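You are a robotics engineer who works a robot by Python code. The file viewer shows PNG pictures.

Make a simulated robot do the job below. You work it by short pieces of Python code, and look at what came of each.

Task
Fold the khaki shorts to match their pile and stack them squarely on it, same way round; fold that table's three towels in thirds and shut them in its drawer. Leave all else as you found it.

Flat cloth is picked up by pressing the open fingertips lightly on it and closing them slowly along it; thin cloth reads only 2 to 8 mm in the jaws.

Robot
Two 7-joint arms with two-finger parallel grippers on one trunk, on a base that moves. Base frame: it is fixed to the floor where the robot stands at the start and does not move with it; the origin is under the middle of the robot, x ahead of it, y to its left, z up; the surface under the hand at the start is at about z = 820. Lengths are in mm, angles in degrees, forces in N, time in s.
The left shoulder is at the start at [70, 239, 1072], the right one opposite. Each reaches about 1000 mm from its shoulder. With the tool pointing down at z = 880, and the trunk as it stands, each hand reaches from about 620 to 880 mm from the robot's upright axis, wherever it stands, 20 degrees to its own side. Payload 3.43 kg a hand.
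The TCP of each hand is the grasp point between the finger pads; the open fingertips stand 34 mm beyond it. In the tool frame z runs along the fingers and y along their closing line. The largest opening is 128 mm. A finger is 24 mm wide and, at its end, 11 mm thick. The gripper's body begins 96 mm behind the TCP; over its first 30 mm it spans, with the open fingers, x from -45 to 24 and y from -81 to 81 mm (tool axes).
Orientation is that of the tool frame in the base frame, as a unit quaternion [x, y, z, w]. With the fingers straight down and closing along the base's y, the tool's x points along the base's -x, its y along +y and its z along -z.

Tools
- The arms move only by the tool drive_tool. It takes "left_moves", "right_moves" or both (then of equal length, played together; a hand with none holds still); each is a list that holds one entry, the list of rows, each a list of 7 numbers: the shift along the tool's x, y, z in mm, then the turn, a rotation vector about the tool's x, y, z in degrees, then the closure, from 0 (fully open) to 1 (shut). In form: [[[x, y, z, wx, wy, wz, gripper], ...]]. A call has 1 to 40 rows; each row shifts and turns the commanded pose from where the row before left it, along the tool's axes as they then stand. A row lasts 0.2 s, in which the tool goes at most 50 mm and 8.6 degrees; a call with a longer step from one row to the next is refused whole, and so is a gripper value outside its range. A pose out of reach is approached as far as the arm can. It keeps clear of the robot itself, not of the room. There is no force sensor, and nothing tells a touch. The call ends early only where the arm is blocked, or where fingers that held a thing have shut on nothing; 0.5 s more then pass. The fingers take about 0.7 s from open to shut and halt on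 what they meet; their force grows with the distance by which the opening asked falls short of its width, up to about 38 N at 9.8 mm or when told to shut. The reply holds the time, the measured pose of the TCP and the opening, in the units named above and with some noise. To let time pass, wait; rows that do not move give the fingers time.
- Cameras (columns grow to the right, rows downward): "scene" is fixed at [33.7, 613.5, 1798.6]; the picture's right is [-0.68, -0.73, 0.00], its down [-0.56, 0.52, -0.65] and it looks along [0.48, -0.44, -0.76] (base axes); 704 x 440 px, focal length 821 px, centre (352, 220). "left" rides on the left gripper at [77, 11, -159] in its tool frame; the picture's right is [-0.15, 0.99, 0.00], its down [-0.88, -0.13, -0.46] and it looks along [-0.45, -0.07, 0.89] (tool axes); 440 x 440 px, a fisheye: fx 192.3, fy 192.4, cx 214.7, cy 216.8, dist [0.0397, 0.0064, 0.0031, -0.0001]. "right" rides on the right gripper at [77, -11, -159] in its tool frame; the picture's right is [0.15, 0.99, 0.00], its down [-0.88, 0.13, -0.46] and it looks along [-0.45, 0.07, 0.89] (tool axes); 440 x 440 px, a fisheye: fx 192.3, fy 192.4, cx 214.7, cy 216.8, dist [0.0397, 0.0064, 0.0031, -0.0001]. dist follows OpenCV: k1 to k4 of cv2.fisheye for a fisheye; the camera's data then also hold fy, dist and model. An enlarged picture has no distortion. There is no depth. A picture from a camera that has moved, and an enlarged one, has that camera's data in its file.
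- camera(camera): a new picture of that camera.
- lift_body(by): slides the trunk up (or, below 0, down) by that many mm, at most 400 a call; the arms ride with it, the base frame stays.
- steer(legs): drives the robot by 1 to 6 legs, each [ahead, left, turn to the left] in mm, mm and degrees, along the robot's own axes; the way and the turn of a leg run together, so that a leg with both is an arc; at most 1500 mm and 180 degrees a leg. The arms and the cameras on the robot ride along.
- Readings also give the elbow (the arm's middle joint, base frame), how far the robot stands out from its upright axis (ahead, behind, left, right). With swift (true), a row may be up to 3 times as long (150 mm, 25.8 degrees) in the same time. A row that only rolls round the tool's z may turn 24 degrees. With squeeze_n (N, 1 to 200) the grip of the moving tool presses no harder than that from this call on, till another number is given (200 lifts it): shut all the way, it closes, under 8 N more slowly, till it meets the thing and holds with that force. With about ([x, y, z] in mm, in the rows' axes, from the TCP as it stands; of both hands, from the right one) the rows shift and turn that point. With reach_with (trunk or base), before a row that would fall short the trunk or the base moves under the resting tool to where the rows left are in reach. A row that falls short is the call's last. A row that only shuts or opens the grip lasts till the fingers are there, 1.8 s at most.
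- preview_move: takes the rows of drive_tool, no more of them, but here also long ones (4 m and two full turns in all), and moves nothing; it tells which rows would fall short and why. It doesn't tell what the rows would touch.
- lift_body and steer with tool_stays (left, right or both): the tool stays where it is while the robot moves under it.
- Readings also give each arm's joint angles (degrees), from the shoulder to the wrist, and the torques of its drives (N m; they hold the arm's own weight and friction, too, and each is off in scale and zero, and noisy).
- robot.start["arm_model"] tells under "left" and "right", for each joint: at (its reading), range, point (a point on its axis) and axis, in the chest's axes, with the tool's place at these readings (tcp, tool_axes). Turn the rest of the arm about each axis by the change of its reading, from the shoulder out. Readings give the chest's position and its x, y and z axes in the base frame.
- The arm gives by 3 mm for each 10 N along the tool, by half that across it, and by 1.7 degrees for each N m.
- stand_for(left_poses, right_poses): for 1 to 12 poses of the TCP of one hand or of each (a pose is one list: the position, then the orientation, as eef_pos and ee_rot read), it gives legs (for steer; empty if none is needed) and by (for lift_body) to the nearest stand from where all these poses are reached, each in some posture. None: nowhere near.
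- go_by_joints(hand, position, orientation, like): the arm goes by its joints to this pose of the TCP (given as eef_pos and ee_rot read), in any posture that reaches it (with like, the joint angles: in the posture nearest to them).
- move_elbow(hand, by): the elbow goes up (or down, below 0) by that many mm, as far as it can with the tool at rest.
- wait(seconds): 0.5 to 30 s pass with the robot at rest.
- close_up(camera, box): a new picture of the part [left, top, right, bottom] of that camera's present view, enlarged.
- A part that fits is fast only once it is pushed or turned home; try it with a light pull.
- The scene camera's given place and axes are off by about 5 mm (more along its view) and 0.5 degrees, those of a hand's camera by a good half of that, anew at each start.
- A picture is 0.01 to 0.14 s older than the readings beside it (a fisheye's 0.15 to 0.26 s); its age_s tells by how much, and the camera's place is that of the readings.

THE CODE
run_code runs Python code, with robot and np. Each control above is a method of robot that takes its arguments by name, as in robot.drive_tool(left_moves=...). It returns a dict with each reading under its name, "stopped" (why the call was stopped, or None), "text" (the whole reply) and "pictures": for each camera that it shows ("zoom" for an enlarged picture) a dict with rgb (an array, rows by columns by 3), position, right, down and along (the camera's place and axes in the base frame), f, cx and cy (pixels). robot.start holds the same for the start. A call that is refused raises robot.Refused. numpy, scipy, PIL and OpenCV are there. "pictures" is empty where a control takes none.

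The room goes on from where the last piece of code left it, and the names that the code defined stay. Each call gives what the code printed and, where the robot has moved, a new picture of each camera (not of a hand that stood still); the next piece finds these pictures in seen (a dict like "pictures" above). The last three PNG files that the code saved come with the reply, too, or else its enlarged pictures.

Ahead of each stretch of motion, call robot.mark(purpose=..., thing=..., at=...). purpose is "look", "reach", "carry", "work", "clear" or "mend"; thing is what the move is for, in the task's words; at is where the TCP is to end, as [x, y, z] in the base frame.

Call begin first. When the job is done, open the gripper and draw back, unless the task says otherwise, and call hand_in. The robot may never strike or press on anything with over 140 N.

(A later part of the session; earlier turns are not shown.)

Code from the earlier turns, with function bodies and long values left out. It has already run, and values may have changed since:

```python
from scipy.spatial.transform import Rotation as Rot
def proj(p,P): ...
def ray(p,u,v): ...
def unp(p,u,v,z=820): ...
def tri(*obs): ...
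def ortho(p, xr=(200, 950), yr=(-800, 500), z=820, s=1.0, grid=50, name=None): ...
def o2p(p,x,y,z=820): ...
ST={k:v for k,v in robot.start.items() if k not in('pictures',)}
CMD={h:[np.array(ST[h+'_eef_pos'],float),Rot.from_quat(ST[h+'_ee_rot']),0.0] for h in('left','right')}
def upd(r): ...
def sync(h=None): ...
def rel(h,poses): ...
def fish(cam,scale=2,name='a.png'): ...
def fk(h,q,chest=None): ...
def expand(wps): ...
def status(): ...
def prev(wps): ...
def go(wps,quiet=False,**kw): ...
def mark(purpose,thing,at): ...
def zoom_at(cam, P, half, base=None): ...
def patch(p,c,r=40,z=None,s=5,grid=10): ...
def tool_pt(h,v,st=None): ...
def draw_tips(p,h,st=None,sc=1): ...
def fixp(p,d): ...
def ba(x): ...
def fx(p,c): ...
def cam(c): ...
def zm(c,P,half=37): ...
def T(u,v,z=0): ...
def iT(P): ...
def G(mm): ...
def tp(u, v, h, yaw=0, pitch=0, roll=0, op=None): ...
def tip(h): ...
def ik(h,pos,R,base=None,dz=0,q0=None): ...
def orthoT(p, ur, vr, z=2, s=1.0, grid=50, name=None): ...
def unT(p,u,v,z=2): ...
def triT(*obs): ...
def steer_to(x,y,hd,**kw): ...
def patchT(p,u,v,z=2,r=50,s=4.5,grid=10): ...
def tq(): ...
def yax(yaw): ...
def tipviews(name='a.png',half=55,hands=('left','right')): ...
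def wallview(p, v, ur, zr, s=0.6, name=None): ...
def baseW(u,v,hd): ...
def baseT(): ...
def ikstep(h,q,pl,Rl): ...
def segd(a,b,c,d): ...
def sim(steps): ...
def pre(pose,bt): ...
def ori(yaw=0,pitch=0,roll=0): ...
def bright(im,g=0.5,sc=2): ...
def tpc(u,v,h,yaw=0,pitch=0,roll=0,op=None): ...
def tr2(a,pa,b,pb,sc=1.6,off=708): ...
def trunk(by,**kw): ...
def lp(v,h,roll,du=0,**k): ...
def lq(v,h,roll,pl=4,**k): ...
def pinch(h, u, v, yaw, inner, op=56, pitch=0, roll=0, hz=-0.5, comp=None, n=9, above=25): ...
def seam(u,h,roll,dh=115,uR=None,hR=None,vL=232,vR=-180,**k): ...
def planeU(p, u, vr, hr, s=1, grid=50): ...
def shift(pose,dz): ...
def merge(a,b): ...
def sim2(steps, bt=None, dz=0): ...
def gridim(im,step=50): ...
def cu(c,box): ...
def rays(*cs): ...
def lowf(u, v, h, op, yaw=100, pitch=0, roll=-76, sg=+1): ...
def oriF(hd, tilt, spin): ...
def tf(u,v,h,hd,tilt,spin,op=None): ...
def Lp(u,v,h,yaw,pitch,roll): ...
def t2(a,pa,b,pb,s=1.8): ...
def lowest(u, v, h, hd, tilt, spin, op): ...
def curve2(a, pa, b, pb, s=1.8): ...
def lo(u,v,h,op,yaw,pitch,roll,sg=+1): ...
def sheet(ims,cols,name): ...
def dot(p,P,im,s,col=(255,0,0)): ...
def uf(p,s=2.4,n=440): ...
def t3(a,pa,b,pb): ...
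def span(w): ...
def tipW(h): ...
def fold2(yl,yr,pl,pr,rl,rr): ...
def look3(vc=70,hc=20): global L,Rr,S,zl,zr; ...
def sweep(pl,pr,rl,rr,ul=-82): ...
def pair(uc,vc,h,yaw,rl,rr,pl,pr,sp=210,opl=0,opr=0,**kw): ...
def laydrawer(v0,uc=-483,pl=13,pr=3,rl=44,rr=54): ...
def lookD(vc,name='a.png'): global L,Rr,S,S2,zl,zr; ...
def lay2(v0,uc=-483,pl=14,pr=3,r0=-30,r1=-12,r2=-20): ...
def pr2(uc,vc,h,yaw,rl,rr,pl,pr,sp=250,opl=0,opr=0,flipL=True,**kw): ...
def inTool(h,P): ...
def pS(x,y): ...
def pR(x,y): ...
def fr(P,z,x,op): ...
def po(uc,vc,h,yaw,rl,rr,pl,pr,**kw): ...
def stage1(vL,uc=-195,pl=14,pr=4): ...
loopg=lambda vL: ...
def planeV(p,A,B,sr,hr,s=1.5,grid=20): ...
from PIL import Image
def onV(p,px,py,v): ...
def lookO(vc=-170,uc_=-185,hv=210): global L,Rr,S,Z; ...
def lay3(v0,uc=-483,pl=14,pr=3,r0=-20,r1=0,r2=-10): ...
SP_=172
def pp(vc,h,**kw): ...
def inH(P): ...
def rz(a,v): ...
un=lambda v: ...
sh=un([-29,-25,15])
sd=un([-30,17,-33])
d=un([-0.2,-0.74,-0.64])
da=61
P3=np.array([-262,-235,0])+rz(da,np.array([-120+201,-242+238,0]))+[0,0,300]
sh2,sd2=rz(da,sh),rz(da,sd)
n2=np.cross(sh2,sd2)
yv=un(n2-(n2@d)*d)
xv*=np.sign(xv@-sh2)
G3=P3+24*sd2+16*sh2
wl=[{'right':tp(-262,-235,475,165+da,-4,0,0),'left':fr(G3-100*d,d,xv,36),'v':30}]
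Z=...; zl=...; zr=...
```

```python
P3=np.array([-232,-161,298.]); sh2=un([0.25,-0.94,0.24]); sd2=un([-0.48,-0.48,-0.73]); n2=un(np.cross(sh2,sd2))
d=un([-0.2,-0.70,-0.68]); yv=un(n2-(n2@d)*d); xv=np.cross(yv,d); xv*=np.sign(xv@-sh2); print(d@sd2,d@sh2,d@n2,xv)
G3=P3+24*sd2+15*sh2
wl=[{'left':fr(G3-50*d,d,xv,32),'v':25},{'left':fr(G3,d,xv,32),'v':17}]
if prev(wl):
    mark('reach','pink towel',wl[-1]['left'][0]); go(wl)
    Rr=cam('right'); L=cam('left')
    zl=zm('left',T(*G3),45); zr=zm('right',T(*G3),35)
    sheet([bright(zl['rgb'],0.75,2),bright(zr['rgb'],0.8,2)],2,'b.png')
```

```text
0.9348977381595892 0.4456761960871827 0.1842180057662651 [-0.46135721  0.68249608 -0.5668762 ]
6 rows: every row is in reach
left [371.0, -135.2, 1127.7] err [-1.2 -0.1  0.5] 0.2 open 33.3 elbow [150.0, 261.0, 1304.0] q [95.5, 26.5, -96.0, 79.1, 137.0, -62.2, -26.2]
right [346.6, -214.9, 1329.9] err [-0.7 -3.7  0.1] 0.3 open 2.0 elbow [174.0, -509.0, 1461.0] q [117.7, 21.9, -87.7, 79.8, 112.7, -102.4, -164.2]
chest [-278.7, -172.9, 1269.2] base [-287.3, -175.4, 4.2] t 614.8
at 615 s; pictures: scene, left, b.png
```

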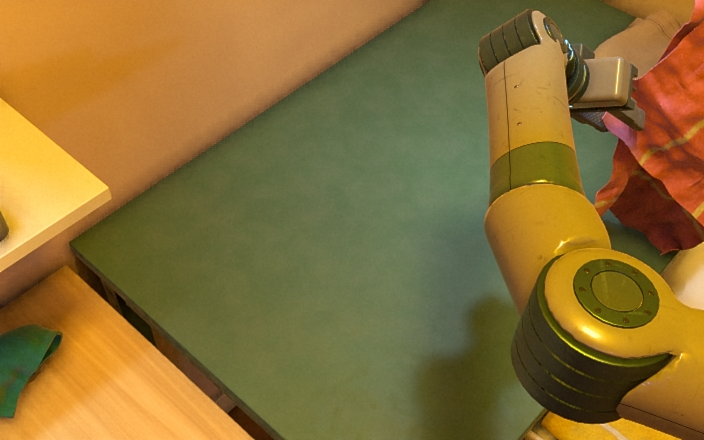

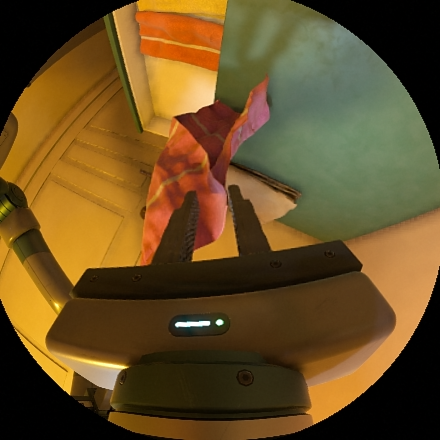

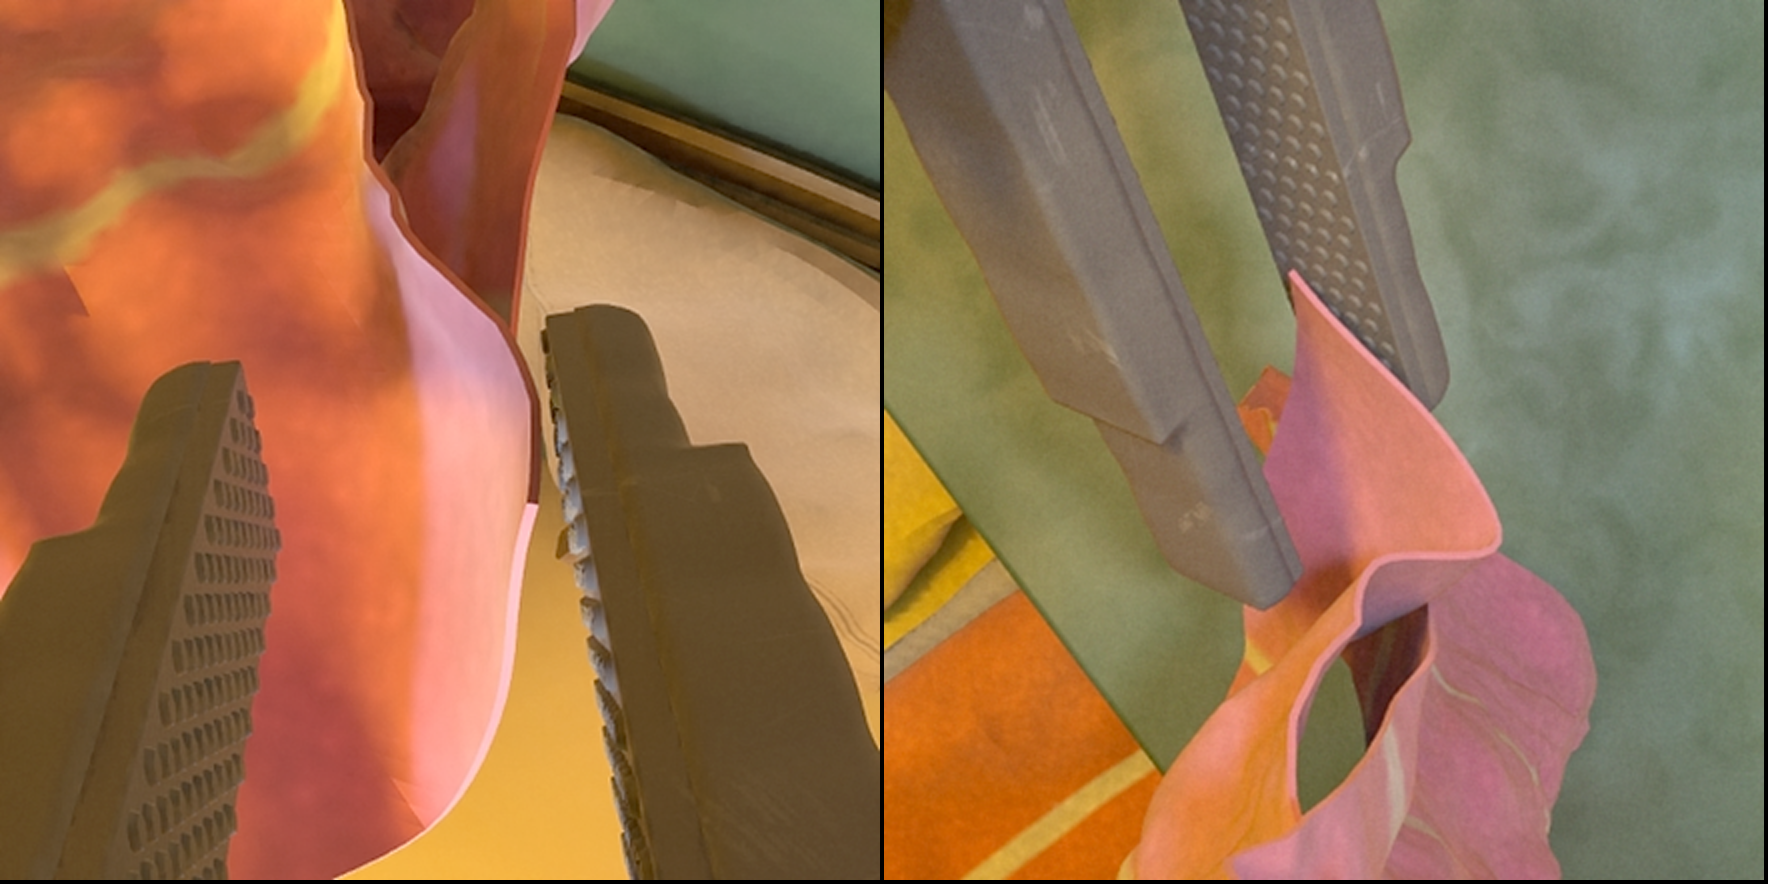

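```python
def toolL(P):
    p,R,g=CMD['left']; return R.inv().apply(T(*P)-np.array(ST['left_eef_pos'])).round(1)
X,res=tri((zl,537/2,503/2),(zr,408/2,272/2)); print(iT(X),res,toolL(iT(X)))
for P,r in curve2(zr,[(450,315),(500,365),(560,430),(610,515)],zl,[(537,503),(520,560),(510,650),(490,740),(450,810),(400,845),(335,878)],s=2): print('short',P,r,toolL(P))
for P,r in curve2(zr,[(413,320),(408,380),(385,450)],zl,[(537,503),(535,420),(515,345),(470,290),(410,230),(380,170)],s=2): print('side',P,r,toolL(P))
```

```text
[-225.5 -159.4  299.3] [0.1 0.1] [ 3.  12.   1.7]
short [-224.0, -169.0, 305.0] 0.0 [-7.5  8.8  4.2]
short [-222.0, -179.0, 308.0] 0.0 [-16.9   7.1   8.8]
short [-220.0, -193.0, 313.0] 0.1 [-30.2   3.7  14.8]
short [-220.0, -209.0, 302.0] 0.0 [-34.9   5.6  33.6]
side [-229.0, -165.0, 288.0] 0.0 [ 7.2 13.1 14. ]
side [-236.0, -171.0, 277.0] 0.0 [12.6 10.9 27.1]
side [-246.0, -178.0, 268.0] 0.0 [17.5  5.  40.2]
at 615 s; pictures: none, as the robot has not moved
```

```python
def pm(uc,vc,h,yaw,rl,rr,pl,pr,sp=None,opl=0,opr=0,dh=0,**kw):
    sp=SP_ if sp is None else sp
    d=np.array([np.cos(np.radians(yaw)),np.sin(np.radians(yaw))])*sp/2
    w={'right':tpc(uc+d[0],vc+d[1],h,yaw+180,-pr,-rr,opr),'left':tpc(uc-d[0],vc-d[1],h+dh,yaw,pl,rl,opl)}; w.update(kw); return w
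p,R,g=CMD['left']
wc=[{'left':(p+R.apply([0,10,0]),R,1.0),'n':4},{'left':(None,None,None),'n':1}]
SP_=250
w1=[{'right':tpc(-215,-240,465,195,-6,0,0),'left':tpc(-300,-120,365,-50,35,0,0),'v':30},pm(-250,-170,450,-14,0,0,22,8,sp=200,v=30)]
w2=[pm(-200,-100,455,0,0,0,22,14,sp=235)]
w3=[pm(-200,-140,405,0,-6,0,22,14),pm(-200,-202,385,0,-6,0,22,12),pm(-200,-282,290,0,0,0,22,10),pm(-195,-125,135,0,-10,0,22,12),pm(-190,0,12,0,-15,10,22,14)]
sim([('arms',wc+w1),('base',(-893,-152,10)),('arms',w2+w3)]); print(span(wc[:0]+w1))
```

```text
gap 105 vmin -587 | l e0 q[95, 26, -96, 76, 137, -64, -28] el[-416, 244, 476]
  gap 109 vmin -587 | l e0 q[95, 26, -96, 76, 137, -64, -28] el[-416, 244, 476]
  gap 97 vmin -577 | l e0 q[131, 34, -119, 120, 98, -40, 34] el[-523, 300, 678] | r e0 q[118, 19, -93, 72, 110, -99, -140] el[-450, -498, 641]
  gap 78 vmin -546 | l e0 q[146, 17, -117, 110, 119, -61, 66] el[-568, 182, 784] | r e0 q[117, 6, -98, 53, 108, -98, -120] el[-432, -406, 635]
base (-893, -152, 10) {'left': array([-362.7,  -54.3,  450. ]), 'right': array([-163.1,  -67.6,  450. ])}
  gap 26 vmin -444 | l e0 q[143, 8, -117, 99, 121, -63, 67] el[-606, 172, 778] | r e0 q[115, 4, -100, 39, 102, -94, -136] el[-396, -308, 621]
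  gap 46 vmin -444 | l e0 q[140, 7, -118, 104, 117, -53, 76] el[-587, 162, 766] | r e0 q[112, 12, -101, 51, 101, -90, -132] el[-382, -367, 602]
  gap 65 vmin -488 | l e0 q[139, -1, -117, 100, 117, -52, 80] el[-571, 103, 758] | r e0 q[112, 19, -102, 57, 101, -90, -134] el[-381, -423, 593]
  gap 71 vmin -563 | l e0 q[134, -18, -120, 91, 115, -51, 87] el[-544, -15, 710] | r e0 q[106, 30, -104, 67, 98, -83, -134] el[-381, -498, 545]
  gap 93 vmin -543 | l e0 q[124, -6, -143, 113, 66, -24, 125] el[-495, 89, 664] | r e0 q[93, 13, -107, 57, 92, -71, -125] el[-352, -369, 460]
  gap 132 vmin -444 | l e0 q[104, 16, -146, 112, 37, -27, 126] el[-477, 259, 524] | r e0 q[79, -2, -104, 33, 91, -57, -131] el[-378, -257, 360]
[184, 174, 170, 170, 177, 169, 168, 172, 183, 199]
at 615 s; pictures: none, as the robot has not moved
```

```python
w1=[{'right':tpc(-215,-240,465,195,-6,0,0),'left':tpc(-300,-120,365,-50,35,0,0),'v':30},pm(-250,-170,445,-14,0,0,18,8,sp=205,v=30)]
if prev(wc+w1):
    mark('reach','pink towel',wc[0]['left'][0]); go(wc)
    if ST['left_opening']>1.2:
        mark('work','pink towel',w1[-1]['left'][0]); go(w1); upd(robot.wait(seconds=0.5))
        Rr=cam('right'); L=cam('left'); Z=zm('scene',T(-250,-170,250),200)
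        sheet([bright(Z['rgb'],0.7,2)],1,'c.png')
```

```text
15 rows: every row is in reach
left [380.3, -132.8, 1123.0] err [-0.3 -0.3  0.4] 0.3 open 2.0 elbow [153.0, 256.0, 1299.0] q [94.7, 25.7, -95.6, 76.6, 137.2, -63.6, -27.5]
right [346.7, -214.9, 1329.8] err [-0.6 -3.7  0. ] 0.3 open 2.0 elbow [174.0, -509.0, 1461.0] q [117.7, 21.8, -87.7, 79.8, 112.7, -102.4, -164.2]
chest [-278.5, -173.0, 1269.1] base [-287.3, -175.4, 4.2] t 616.0
left [242.9, -125.4, 1297.3] err [-1.5 -0.6 -0. ] 0.2 open 2.0 elbow [19.0, 181.0, 1601.0] q [143.8, 16.2, -116.0, 108.4, 121.3, -64.0, 64.4]
right [451.7, -163.7, 1298.6] err [-0.5 -3.7 -0.1] 0.1 open 2.0 elbow [190.0, -401.0, 1456.0] q [116.2, 7.3, -97.8, 55.0, 106.7, -97.4, -119.0]
chest [-279.4, -173.2, 1270.2] base [-287.3, -175.4, 4.2] t 618.6
at 620 s; pictures: scene, right, left, c.png
```

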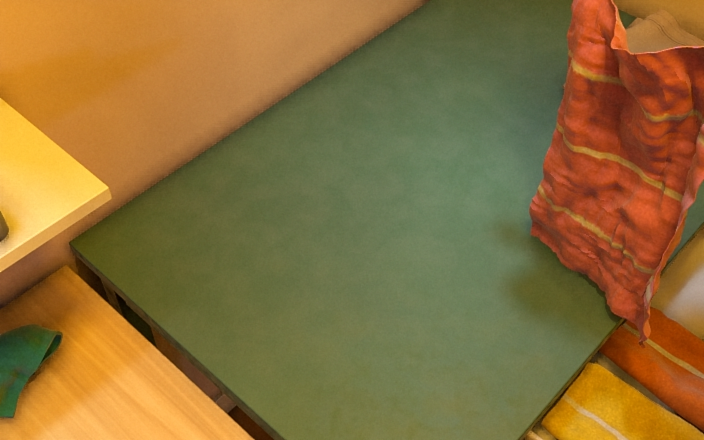

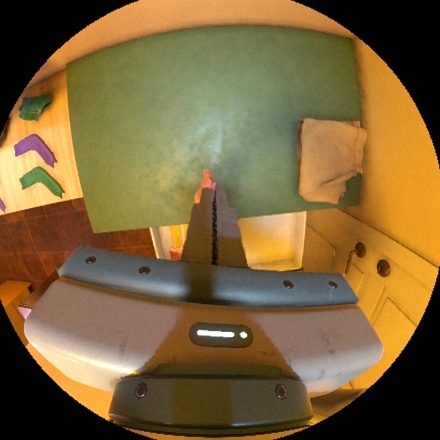

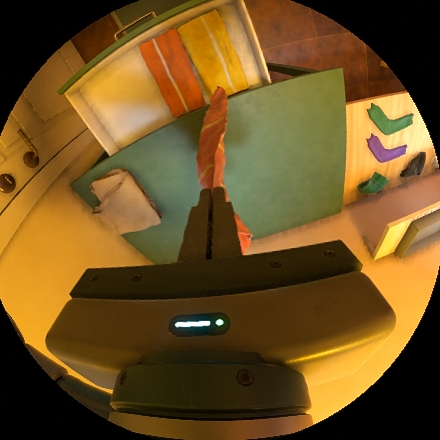

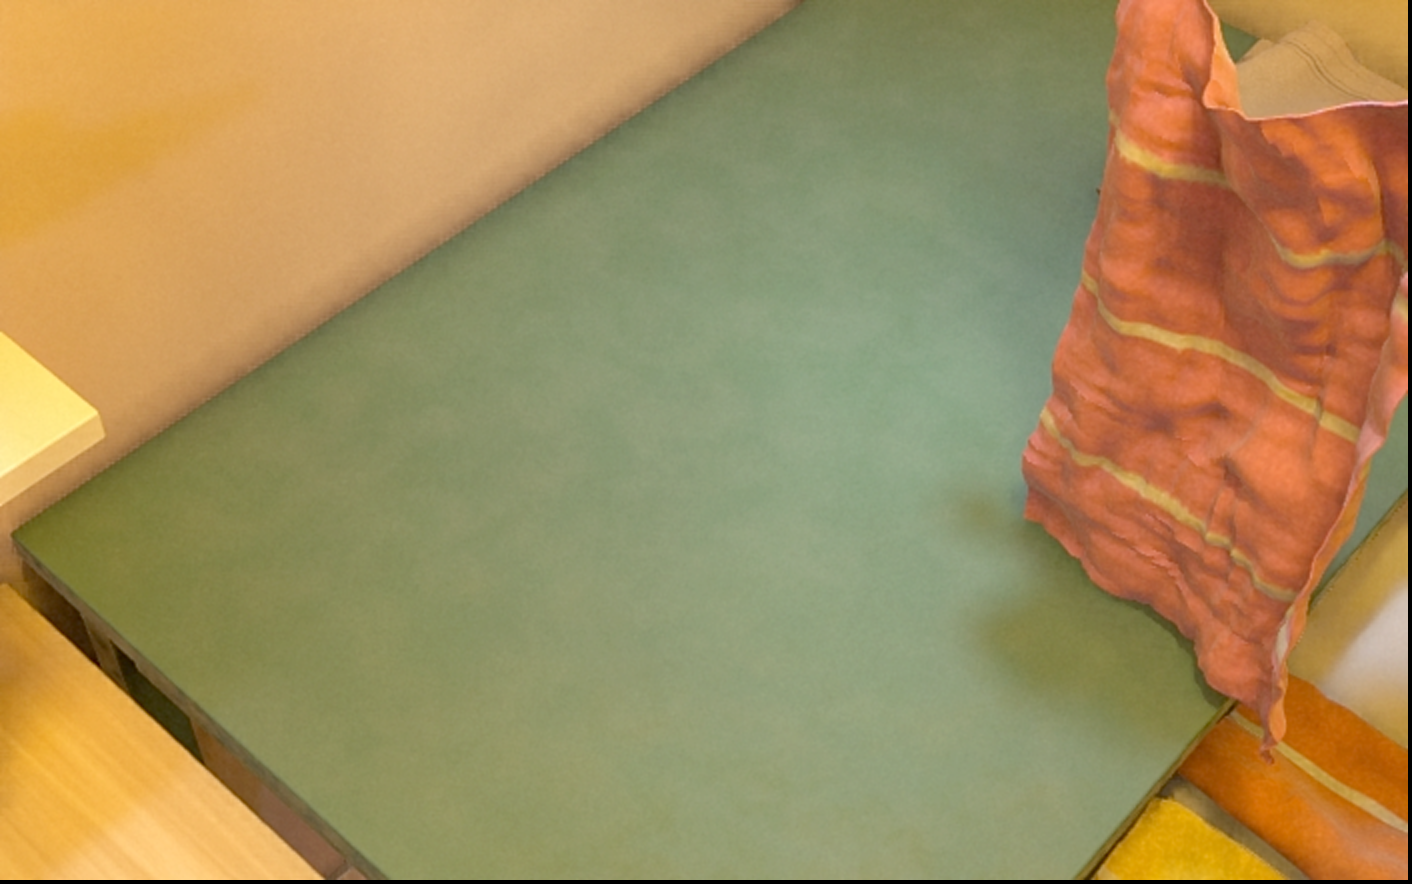

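```python
w2=[pm(-203,-100,455,0,0,0,20,14,sp=246,v=25)]
mark('work','pink towel',w2[-1]['right'][0])
steer_to(*baseW(-885,-145,10)); print(baseT())
if prev(w2):
    go(w2); upd(robot.wait(seconds=0.5))
    print(tip('left'),tip('right'),np.linalg.norm(tip('left')-tip('right')))
    Rr=cam('right'); L=cam('left'); Z=zm('scene',T(-200,-100,250),215)
    sheet([bright(Z['rgb'],0.7,2)],1,'c.png')
```

```text
left [234.3, -23.6, 1297.4] err [0. 0. 0.] 0.0 open 2.0 elbow [-42.0, 236.0, 1602.0] q [144.2, 16.1, -116.5, 108.3, 121.9, -63.5, 63.7]
right [445.9, -25.3, 1298.6] err [0. 0. 0.] 0.0 open 2.0 elbow [231.0, -307.0, 1456.0] q [116.3, 7.5, -97.8, 55.4, 106.6, -97.2, -118.7]
chest [-271.8, -162.7, 1270.1] base [-274.9, -164.9, 14.3] t 621.5
(np.float64(-880.4), np.float64(-142.8), 9.9)
4 rows: every row is in reach
left [263.5, -82.3, 1306.7] err [ 0.5 -1.7 -0.2] 0.2 open 2.0 elbow [-19.0, 175.0, 1609.0] q [143.9, 7.4, -115.7, 100.6, 122.9, -63.6, 68.7]
right [511.8, -62.4, 1308.0] err [ 0.1 -0.9  0. ] 0.2 open 2.0 elbow [235.0, -316.0, 1450.0] q [115.3, 8.8, -98.2, 48.4, 100.7, -94.0, -131.3]
chest [-271.4, -164.2, 1270.7] base [-274.9, -165.0, 14.3] t 623.7
[-325.6 -101.8  454.8] [ -79.9 -100.9  454.8] 245.70164834611916
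at 625 s; pictures: scene, right, left, c.png
```

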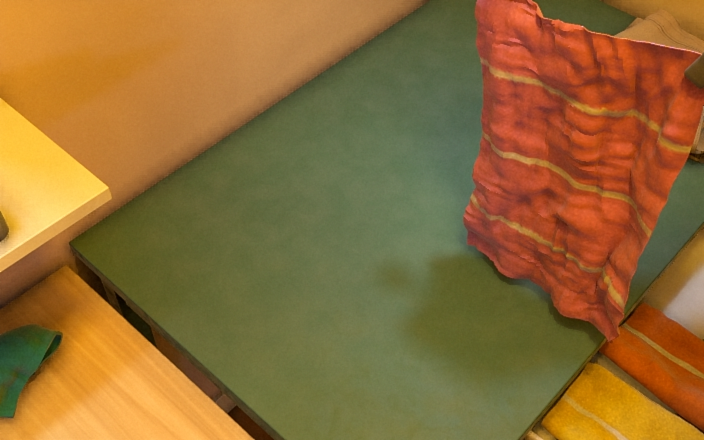

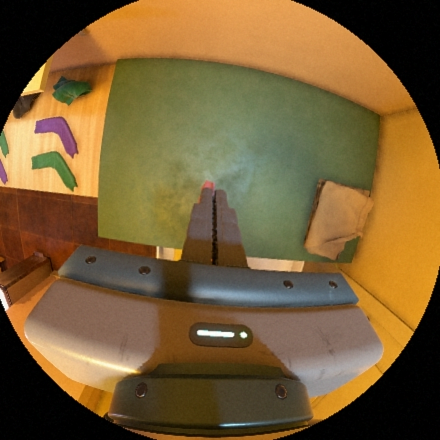

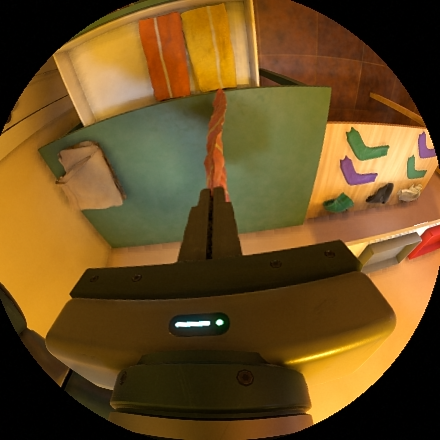

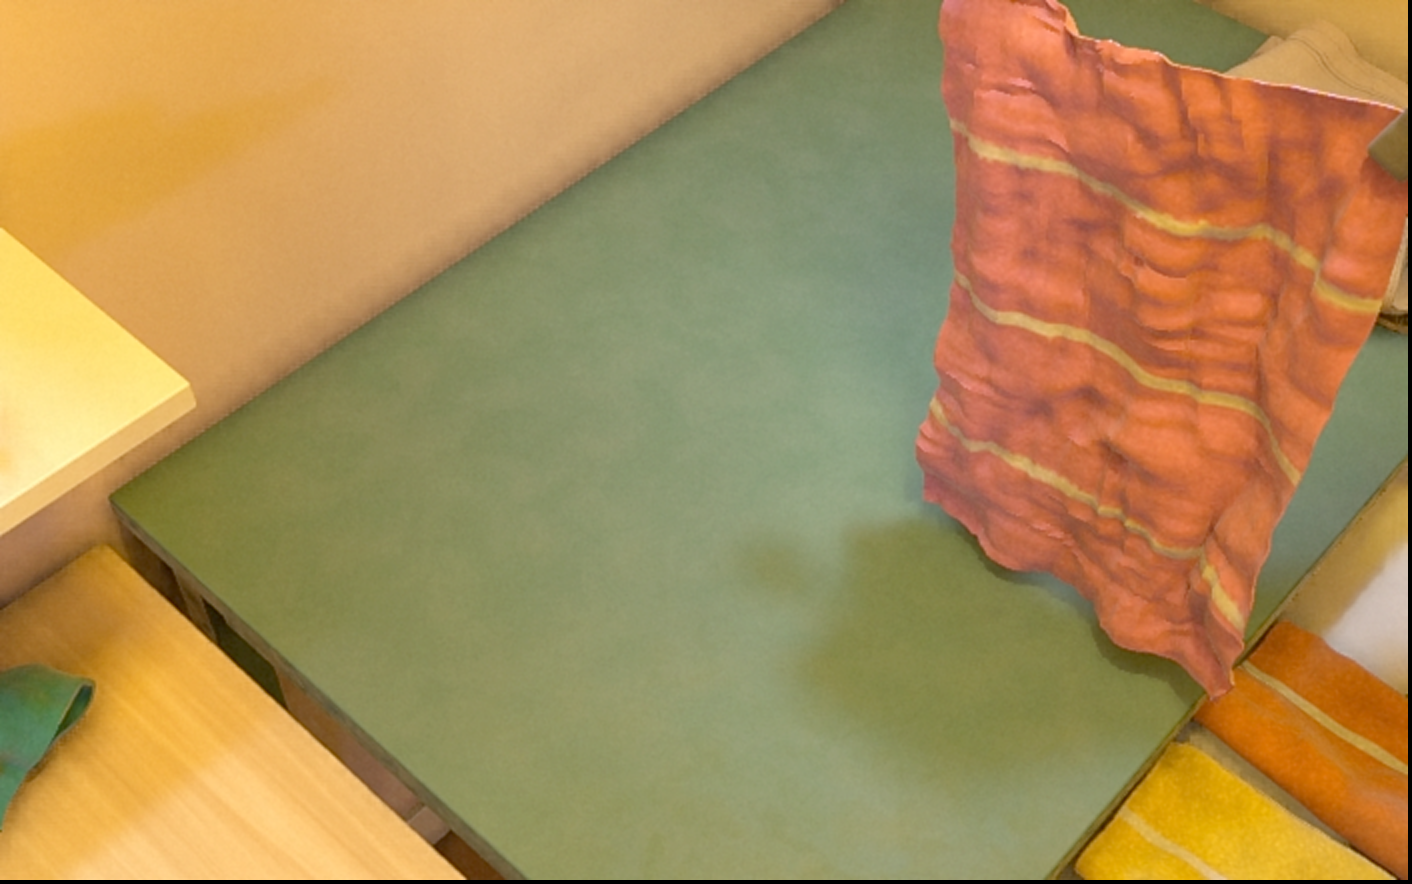

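```python
zl=zm('left',T(-340,-100,50),30); zr=zm('right',T(-70,-100,200),40)
sheet([bright(zl['rgb'],0.7,2),bright(zr['rgb'],0.7,2)],2,'b.png')
for nm,pp_ in (('near',(1215,698)),('mid',(1015,570)),('mid2',(1120,645)),('far',(925,500))):
    print(nm,[onV(Z,pp_[0]/2,pp_[1]/2,v) for v in(-85,-100,-115,-130)])
```

```text
near [array([-357.,  -85.,   21.]), array([-353., -100.,   -0.]), array([-350., -115.,  -21.]), array([-347., -130.,  -42.])]
mid [array([-194.,  -85.,   15.]), array([-187., -100.,   -6.]), array([-180., -115.,  -27.]), array([-173., -130.,  -48.])]
mid2 [array([-284.,  -85.,   11.]), array([-279., -100.,  -11.]), array([-274., -115.,  -32.]), array([-269., -130.,  -53.])]
far [array([-112.,  -85.,   26.]), array([-103., -100.,    5.]), array([ -94., -115.,  -16.]), array([ -86., -130.,  -37.])]
at 626 s; pictures: b.png
```

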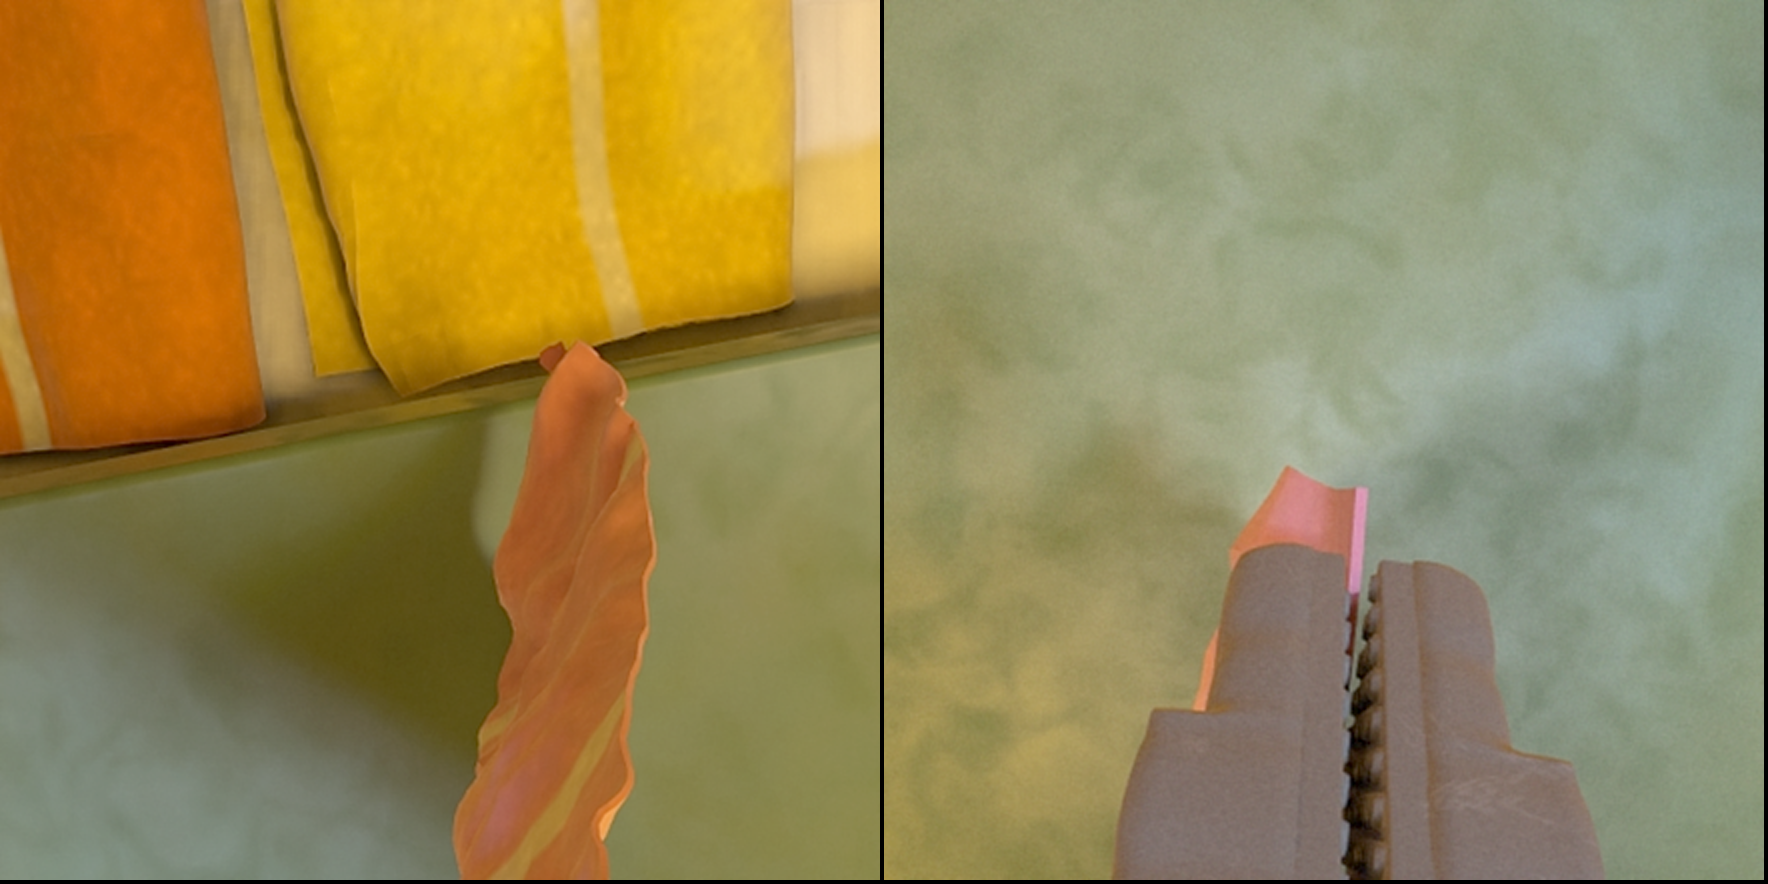

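```python
Z2=zm('scene',T(-230,-100,30),110); sheet([bright(Z2['rgb'],0.7,2)],1,'c.png')
print(t3(Z,(1215/2,698/2),zl,(545/2,357/2)),t3(Z,(1215/2,698/2),zl,(580/2,342/2)),t3(Z,(1232/2,685/2),zl,(580/2,342/2)))
R2=cam('right'); zr2=zm('right',T(-100,-100,30),37); sheet([bright(zr2['rgb'],0.7,2)],1,'b.png')
```

```text
([-359.0, -71.0, 40.0], 0.4) ([-362.0, -63.0, 51.0], 0.6) ([-367.0, -64.0, 72.0], 0.6)
at 626 s; pictures: c.png, b.png
```

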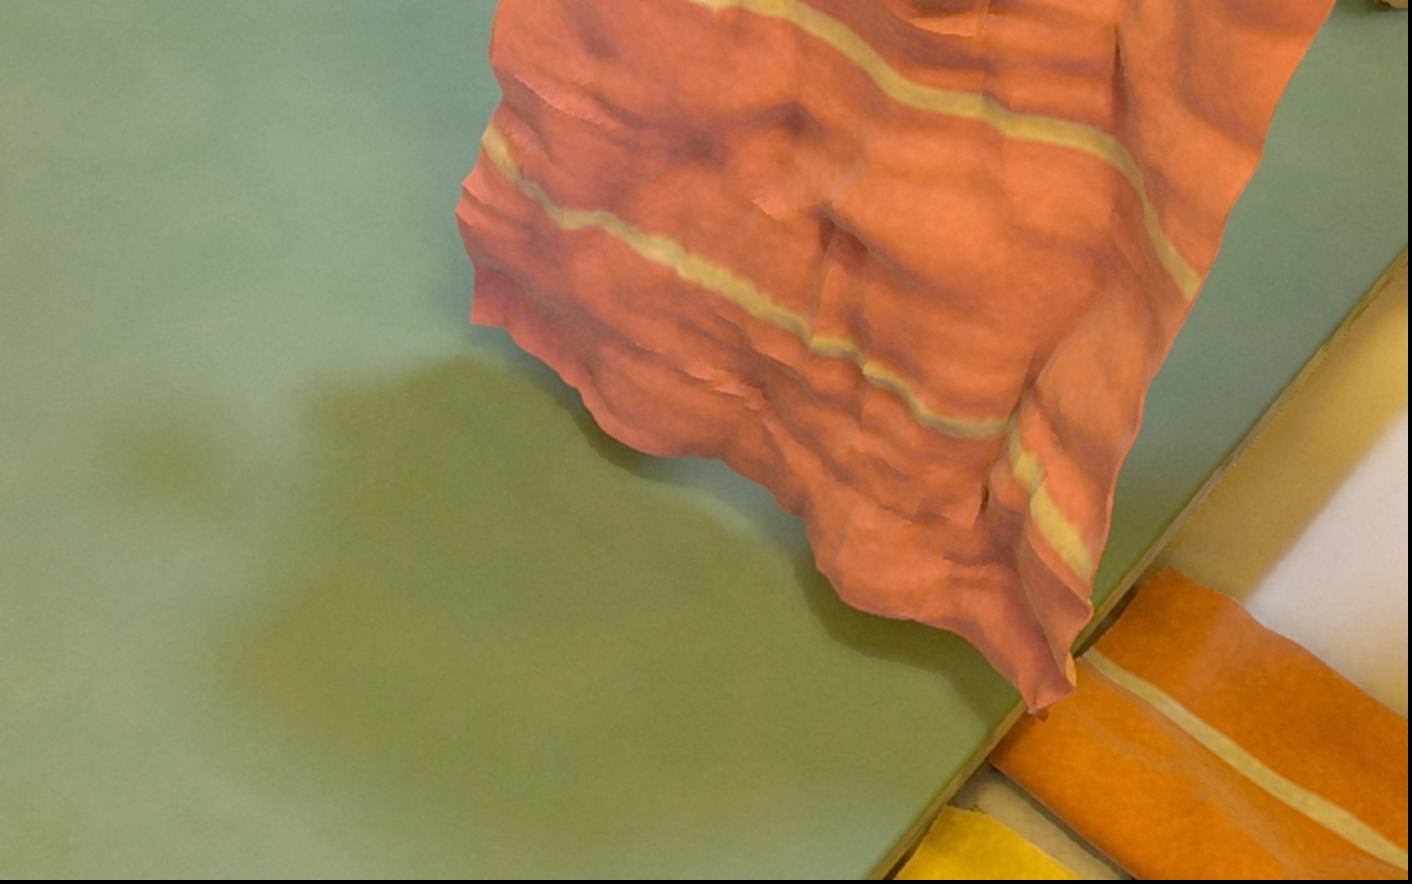

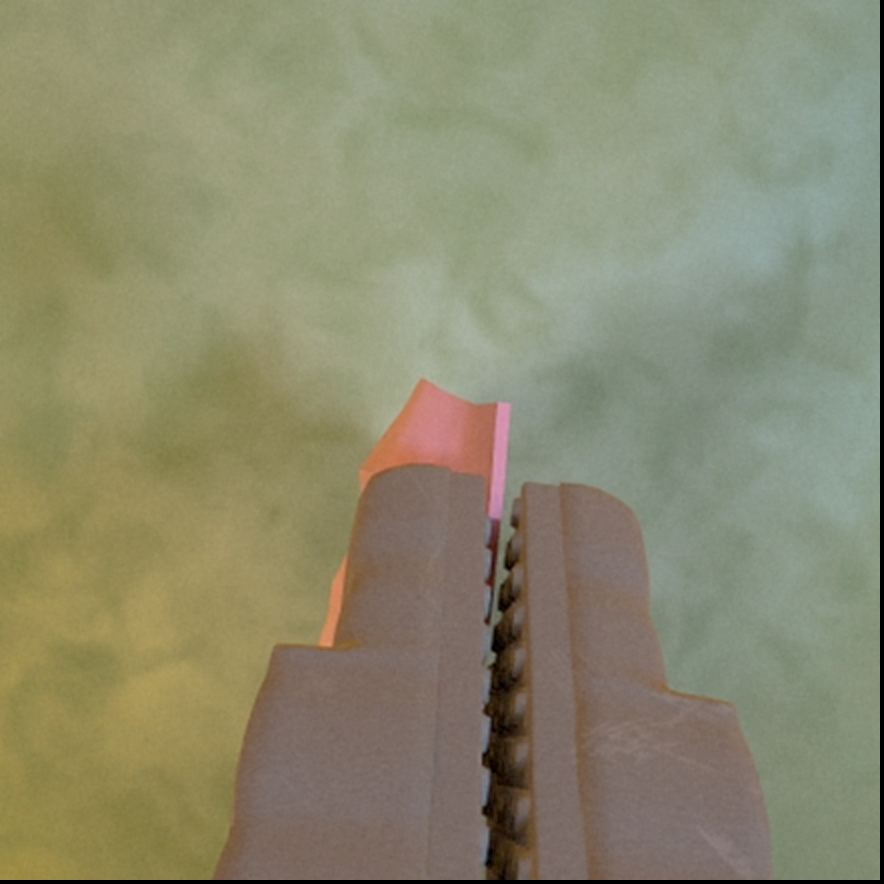

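```python
def pq(uc,vc,h,yaw,rl,rr,pl,pr,dv=0,dh=-20,sp=251,opl=0,opr=0,**kw):
    d=np.array([np.cos(np.radians(yaw)),np.sin(np.radians(yaw))])*sp/2
    w={'right':tpc(uc+d[0],vc+d[1],h,yaw+180,-pr,-rr,opr),'left':tpc(uc-d[0],vc-d[1]+dv,h+dh,yaw,pl,rl,opl)}; w.update(kw); return w
w2=[pq(-194,-105,458,0,0,0,20,15,v=12),pq(-194,-140,437,0,-5,0,20,14,v=35),pq(-194,-202,417,0,-8,0,20,12,v=35),pq(-194,-245,365,0,-8,0,20,11,v=35),pq(-194,-272,328,0,-8,0,20,10,v=30)]
sim([('arms',w2)])
if prev(w2):
    mark('work','pink towel',w2[-1]['right'][0]); go(w2); print(tip('left'),tip('right'))
    S=cam('scene'); L=cam('left'); Rr=cam('right')
    Z=zm('scene',T(-190,-200,60),130)
    Image.fromarray(Z['rgb']).resize((1408,880),Image.LANCZOS).save('z.png')
    ur=(-380,0); vr=(-380,-40)
    sheet([orthoT(p,ur,vr,z=3,s=1.6,grid=20) for p in(Z,L,Rr)],3,'a.png')
```

```text
gap 44 vmin -432 | l e0 q[142, 7, -117, 101, 122, -62, 69] el[-586, 172, 779] | r e0 q[115, 7, -99, 44, 100, -94, -134] el[-379, -323, 624]
  gap 54 vmin -432 | l e0 q[140, 5, -116, 101, 121, -57, 74] el[-573, 162, 770] | r e0 q[114, 13, -99, 51, 100, -93, -133] el[-373, -364, 616]
  gap 67 vmin -484 | l e0 q[139, -1, -115, 99, 121, -53, 78] el[-556, 118, 760] | r e0 q[113, 20, -99, 57, 100, -93, -134] el[-372, -420, 605]
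  gap 76 vmin -530 | l e0 q[136, -8, -117, 97, 118, -48, 84] el[-539, 69, 740] | r e0 q[110, 27, -100, 64, 99, -89, -134] el[-371, -466, 579]
  gap 85 vmin -554 | l e0 q[134, -13, -119, 96, 116, -45, 87] el[-528, 35, 723] | r e0 q[108, 30, -101, 67, 98, -87, -134] el[-372, -490, 560]
10 rows: every row is in reach
left [282.7, -249.6, 1159.0] err [ 0.3 -2.4 -0.6] 0.4 open 2.0 elbow [57.0, 36.0, 1548.0] q [134.6, -13.4, -119.3, 95.8, 115.1, -44.5, 87.9]
right [538.7, -232.6, 1180.6] err [ 0.  -0.7 -0.9] 0.3 open 2.0 elbow [253.0, -474.0, 1387.0] q [108.6, 30.7, -102.4, 68.1, 98.3, -86.3, -133.8]
chest [-271.0, -166.1, 1270.7] base [-274.9, -165.0, 14.3] t 629.4
[-319.3 -274.4  307.4] [ -68.5 -272.6  327.1]
at 630 s; pictures: scene, right, left, z.png, a.png
```

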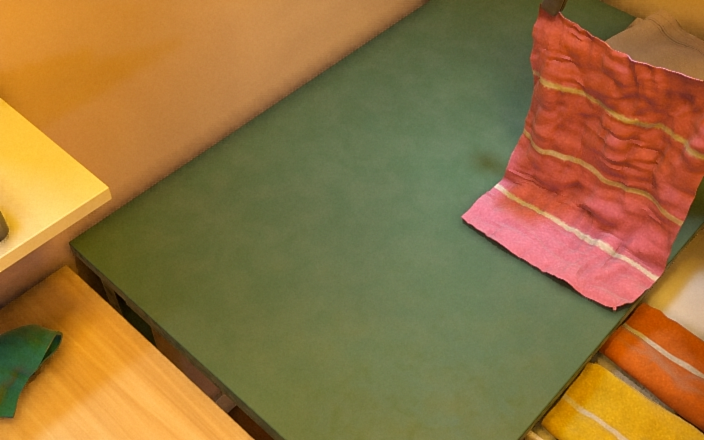

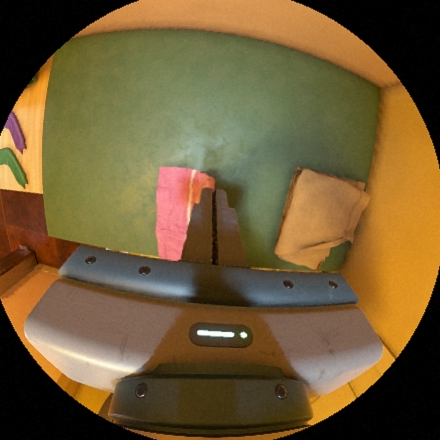

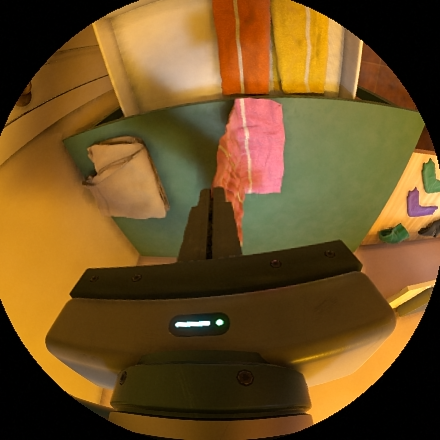

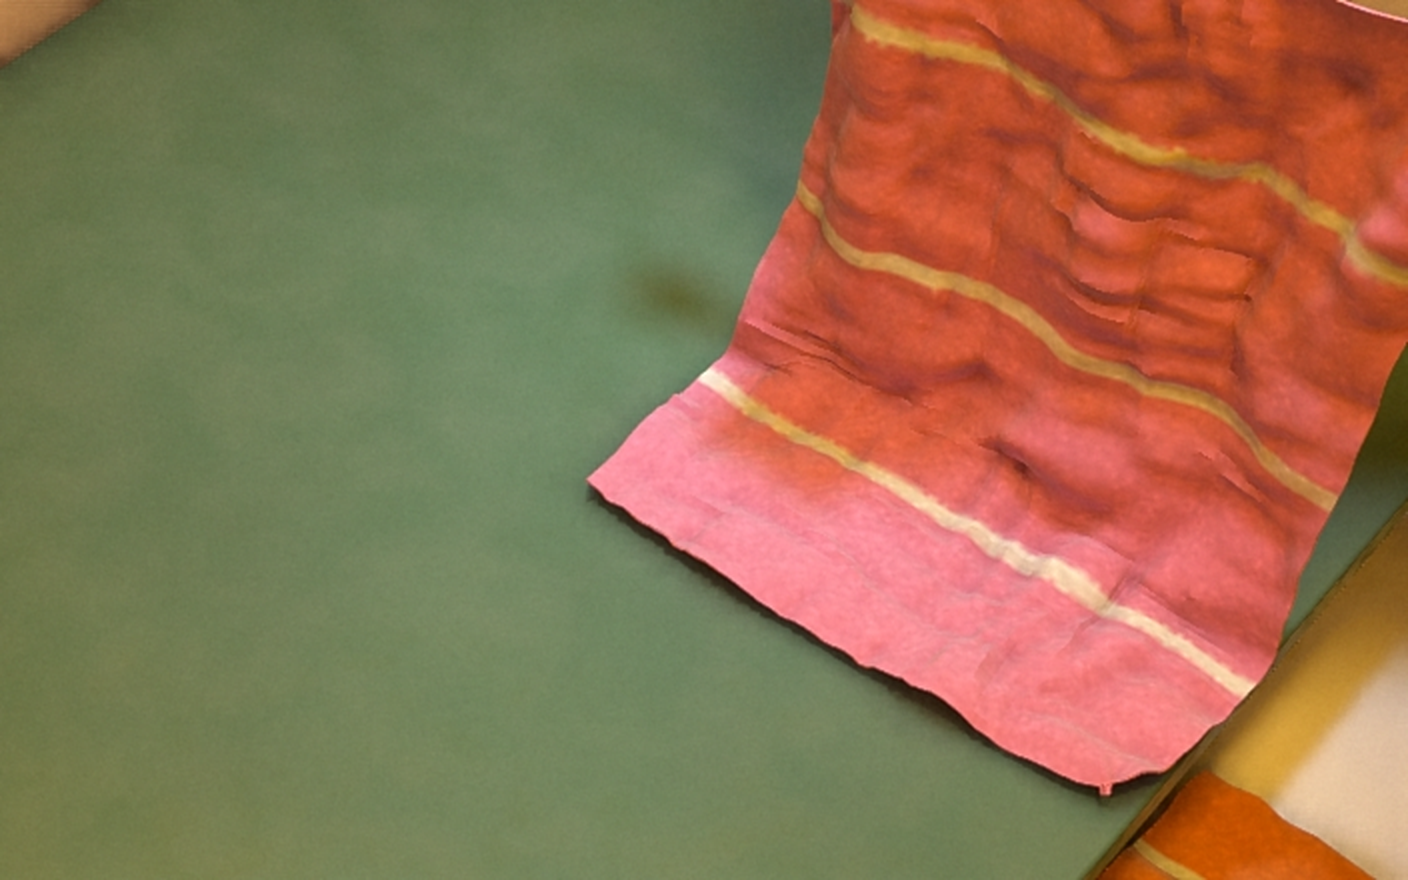

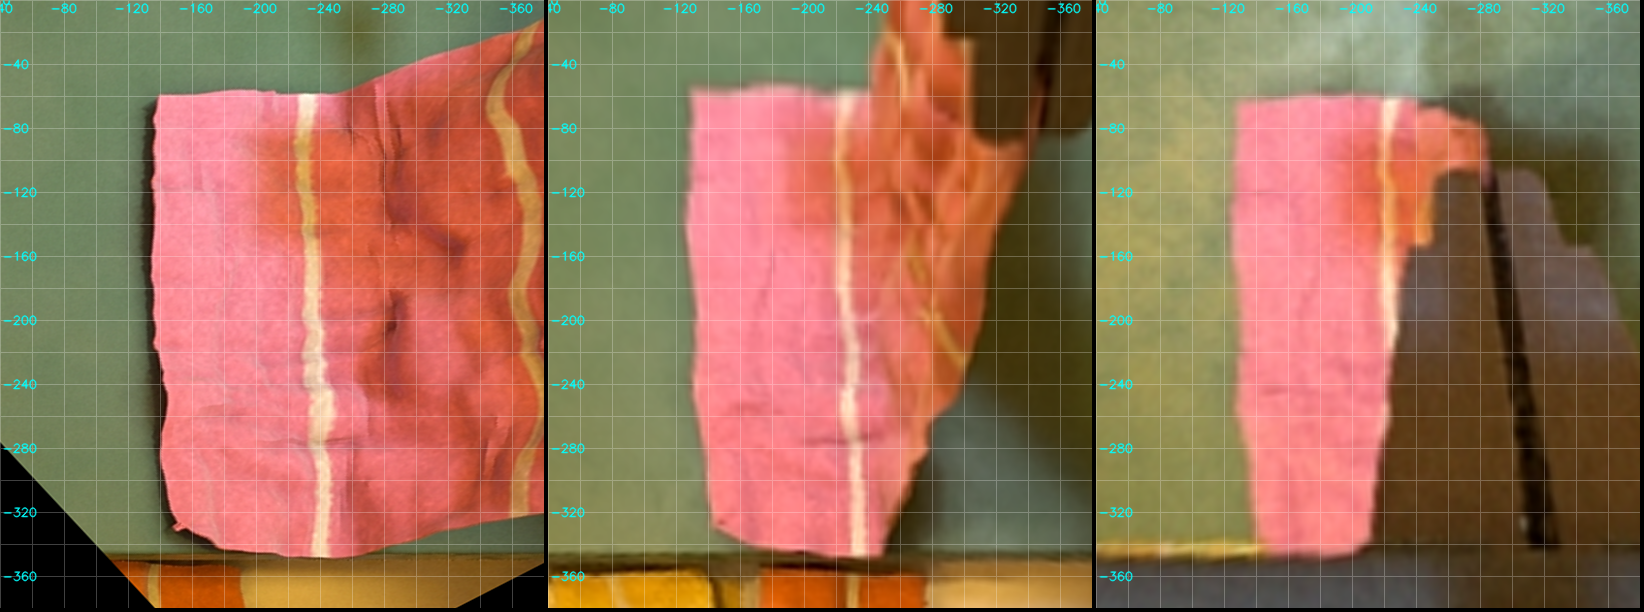

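```python
w3=[pq(-198,-205,258,1,-10,0,20,11,dv=-2,dh=-18,v=35),pq(-202,-115,162,1.5,-15,-3,20,13,dv=-6,dh=-14,v=35),pq(-204,-22,62,1.5,-20,-8,20,16,dv=-12,dh=-8,v=35)]
w4=[pq(-205,24,12,1.5,-22,-10,20,18,dv=-19,dh=0,v=25)]
w5=[pq(-205,55,40,1.5,-22,-6,20,18,dv=-19,dh=0,opl=40,opr=40)]
sim([('arms',w3+w4+w5)]); prev(w3+w4+w5)
```

```text
gap 101 vmin -543 | l e0 q[134, -10, -130, 107, 104, -31, 99] el[-522, 57, 720] | r e0 q[103, 25, -104, 69, 95, -80, -128] el[-354, -451, 532]
  gap 123 vmin -497 | l e0 q[125, -3, -141, 117, 62, -23, 130] el[-483, 124, 669] | r e0 q[96, 13, -107, 64, 90, -75, -121] el[-339, -365, 482]
  gap 116 vmin -434 | l e0 q[108, 15, -142, 118, 38, -28, 132] el[-464, 261, 551] | r e0 q[86, -4, -111, 44, 84, -71, -121] el[-360, -237, 409]
  gap 76 vmin -434 | l e0 q[102, 21, -143, 116, 30, -26, 130] el[-477, 308, 504] | r e0 q[77, -20, -112, 12, 84, -68, -134] el[-425, -129, 347]
  gap 76 vmin -434 | l e0 q[105, 26, -144, 118, 36, -24, 122] el[-500, 338, 528] | r e1 q[79, -22, -108, 11, 84, -68, -134] el[-429, -119, 362]
15 rows: right hand would fall short: row 15 (row 15: joint 2 at its end (1 is at the shoulder); short by 41.0 mm and 4.0 degrees; the last pose is in reach with the trunk moved by -50.0 mm; with reach_with the robot looks for a place from which the rows are in reach)
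at 630 s; pictures: scene
```

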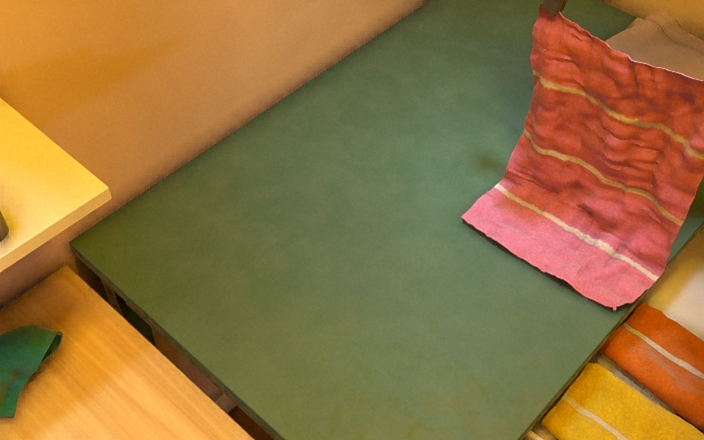

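```python
w3=[pq(-198,-205,258,1,-10,0,20,11,dv=-2,dh=-18,v=35),pq(-202,-115,162,1.5,-15,0,20,15,dv=-6,dh=-14,v=35),pq(-204,-22,62,1.5,-20,0,20,20,dv=-12,dh=-8,v=35)]
w4=[pq(-205,24,14,1.5,-22,0,20,22,dv=-19,dh=0,v=25)]
w5=[pq(-205,50,40,1.5,-22,3,20,22,dv=-19,dh=0,opl=40,opr=40)]
sim([('arms',w3+w4+w5)])
if prev(w3+w4+w5):
    mark('work','pink towel',w3[-1]['right'][0]); go(w3); lookO(-140,-200)
    zl=zm('left',T(-335,-150,15),75); zr=zm('right',T(-70,-120,15),75)
    sheet([bright(zl['rgb'],0.8,2),bright(zr['rgb'],0.8,2)],2,'b.png')
```

```text
gap 101 vmin -543 | l e0 q[134, -10, -130, 107, 104, -31, 99] el[-522, 57, 720] | r e0 q[103, 25, -104, 69, 95, -80, -128] el[-354, -451, 532]
  gap 124 vmin -501 | l e0 q[125, -3, -141, 117, 62, -23, 130] el[-483, 124, 669] | r e0 q[96, 16, -107, 68, 88, -71, -118] el[-340, -384, 483]
  gap 123 vmin -434 | l e0 q[108, 15, -142, 118, 38, -28, 132] el[-464, 261, 551] | r e0 q[87, 4, -110, 58, 79, -63, -111] el[-346, -292, 417]
  gap 109 vmin -434 | l e0 q[102, 21, -143, 116, 30, -26, 130] el[-477, 308, 506] | r e0 q[82, -4, -111, 46, 77, -60, -112] el[-365, -236, 377]
  gap 110 vmin -434 | l e0 q[107, 24, -146, 118, 32, -23, 128] el[-493, 324, 536] | r e0 q[83, -5, -109, 46, 79, -60, -112] el[-366, -227, 388]
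15 rows: every row is in reach
left [255.1, -6.9, 904.1] err [1.4 0.9 0.1] 0.4 open 2.0 elbow [85.0, 325.9, 1306.0] q [98.1, 23.4, -127.4, 117.9, 48.8, -39.8, 111.3]
right [503.2, 20.7, 913.6] err [-0.4  1.6 -0.3] 0.3 open 2.0 elbow [266.0, -275.0, 1241.0] q [87.7, 4.3, -110.0, 58.8, 78.7, -62.9, -110.1]
chest [-271.1, -163.3, 1268.9] base [-274.9, -165.0, 14.3] t 633.2
at 633 s; pictures: scene, right, left, z.png, a.png, b.png
```

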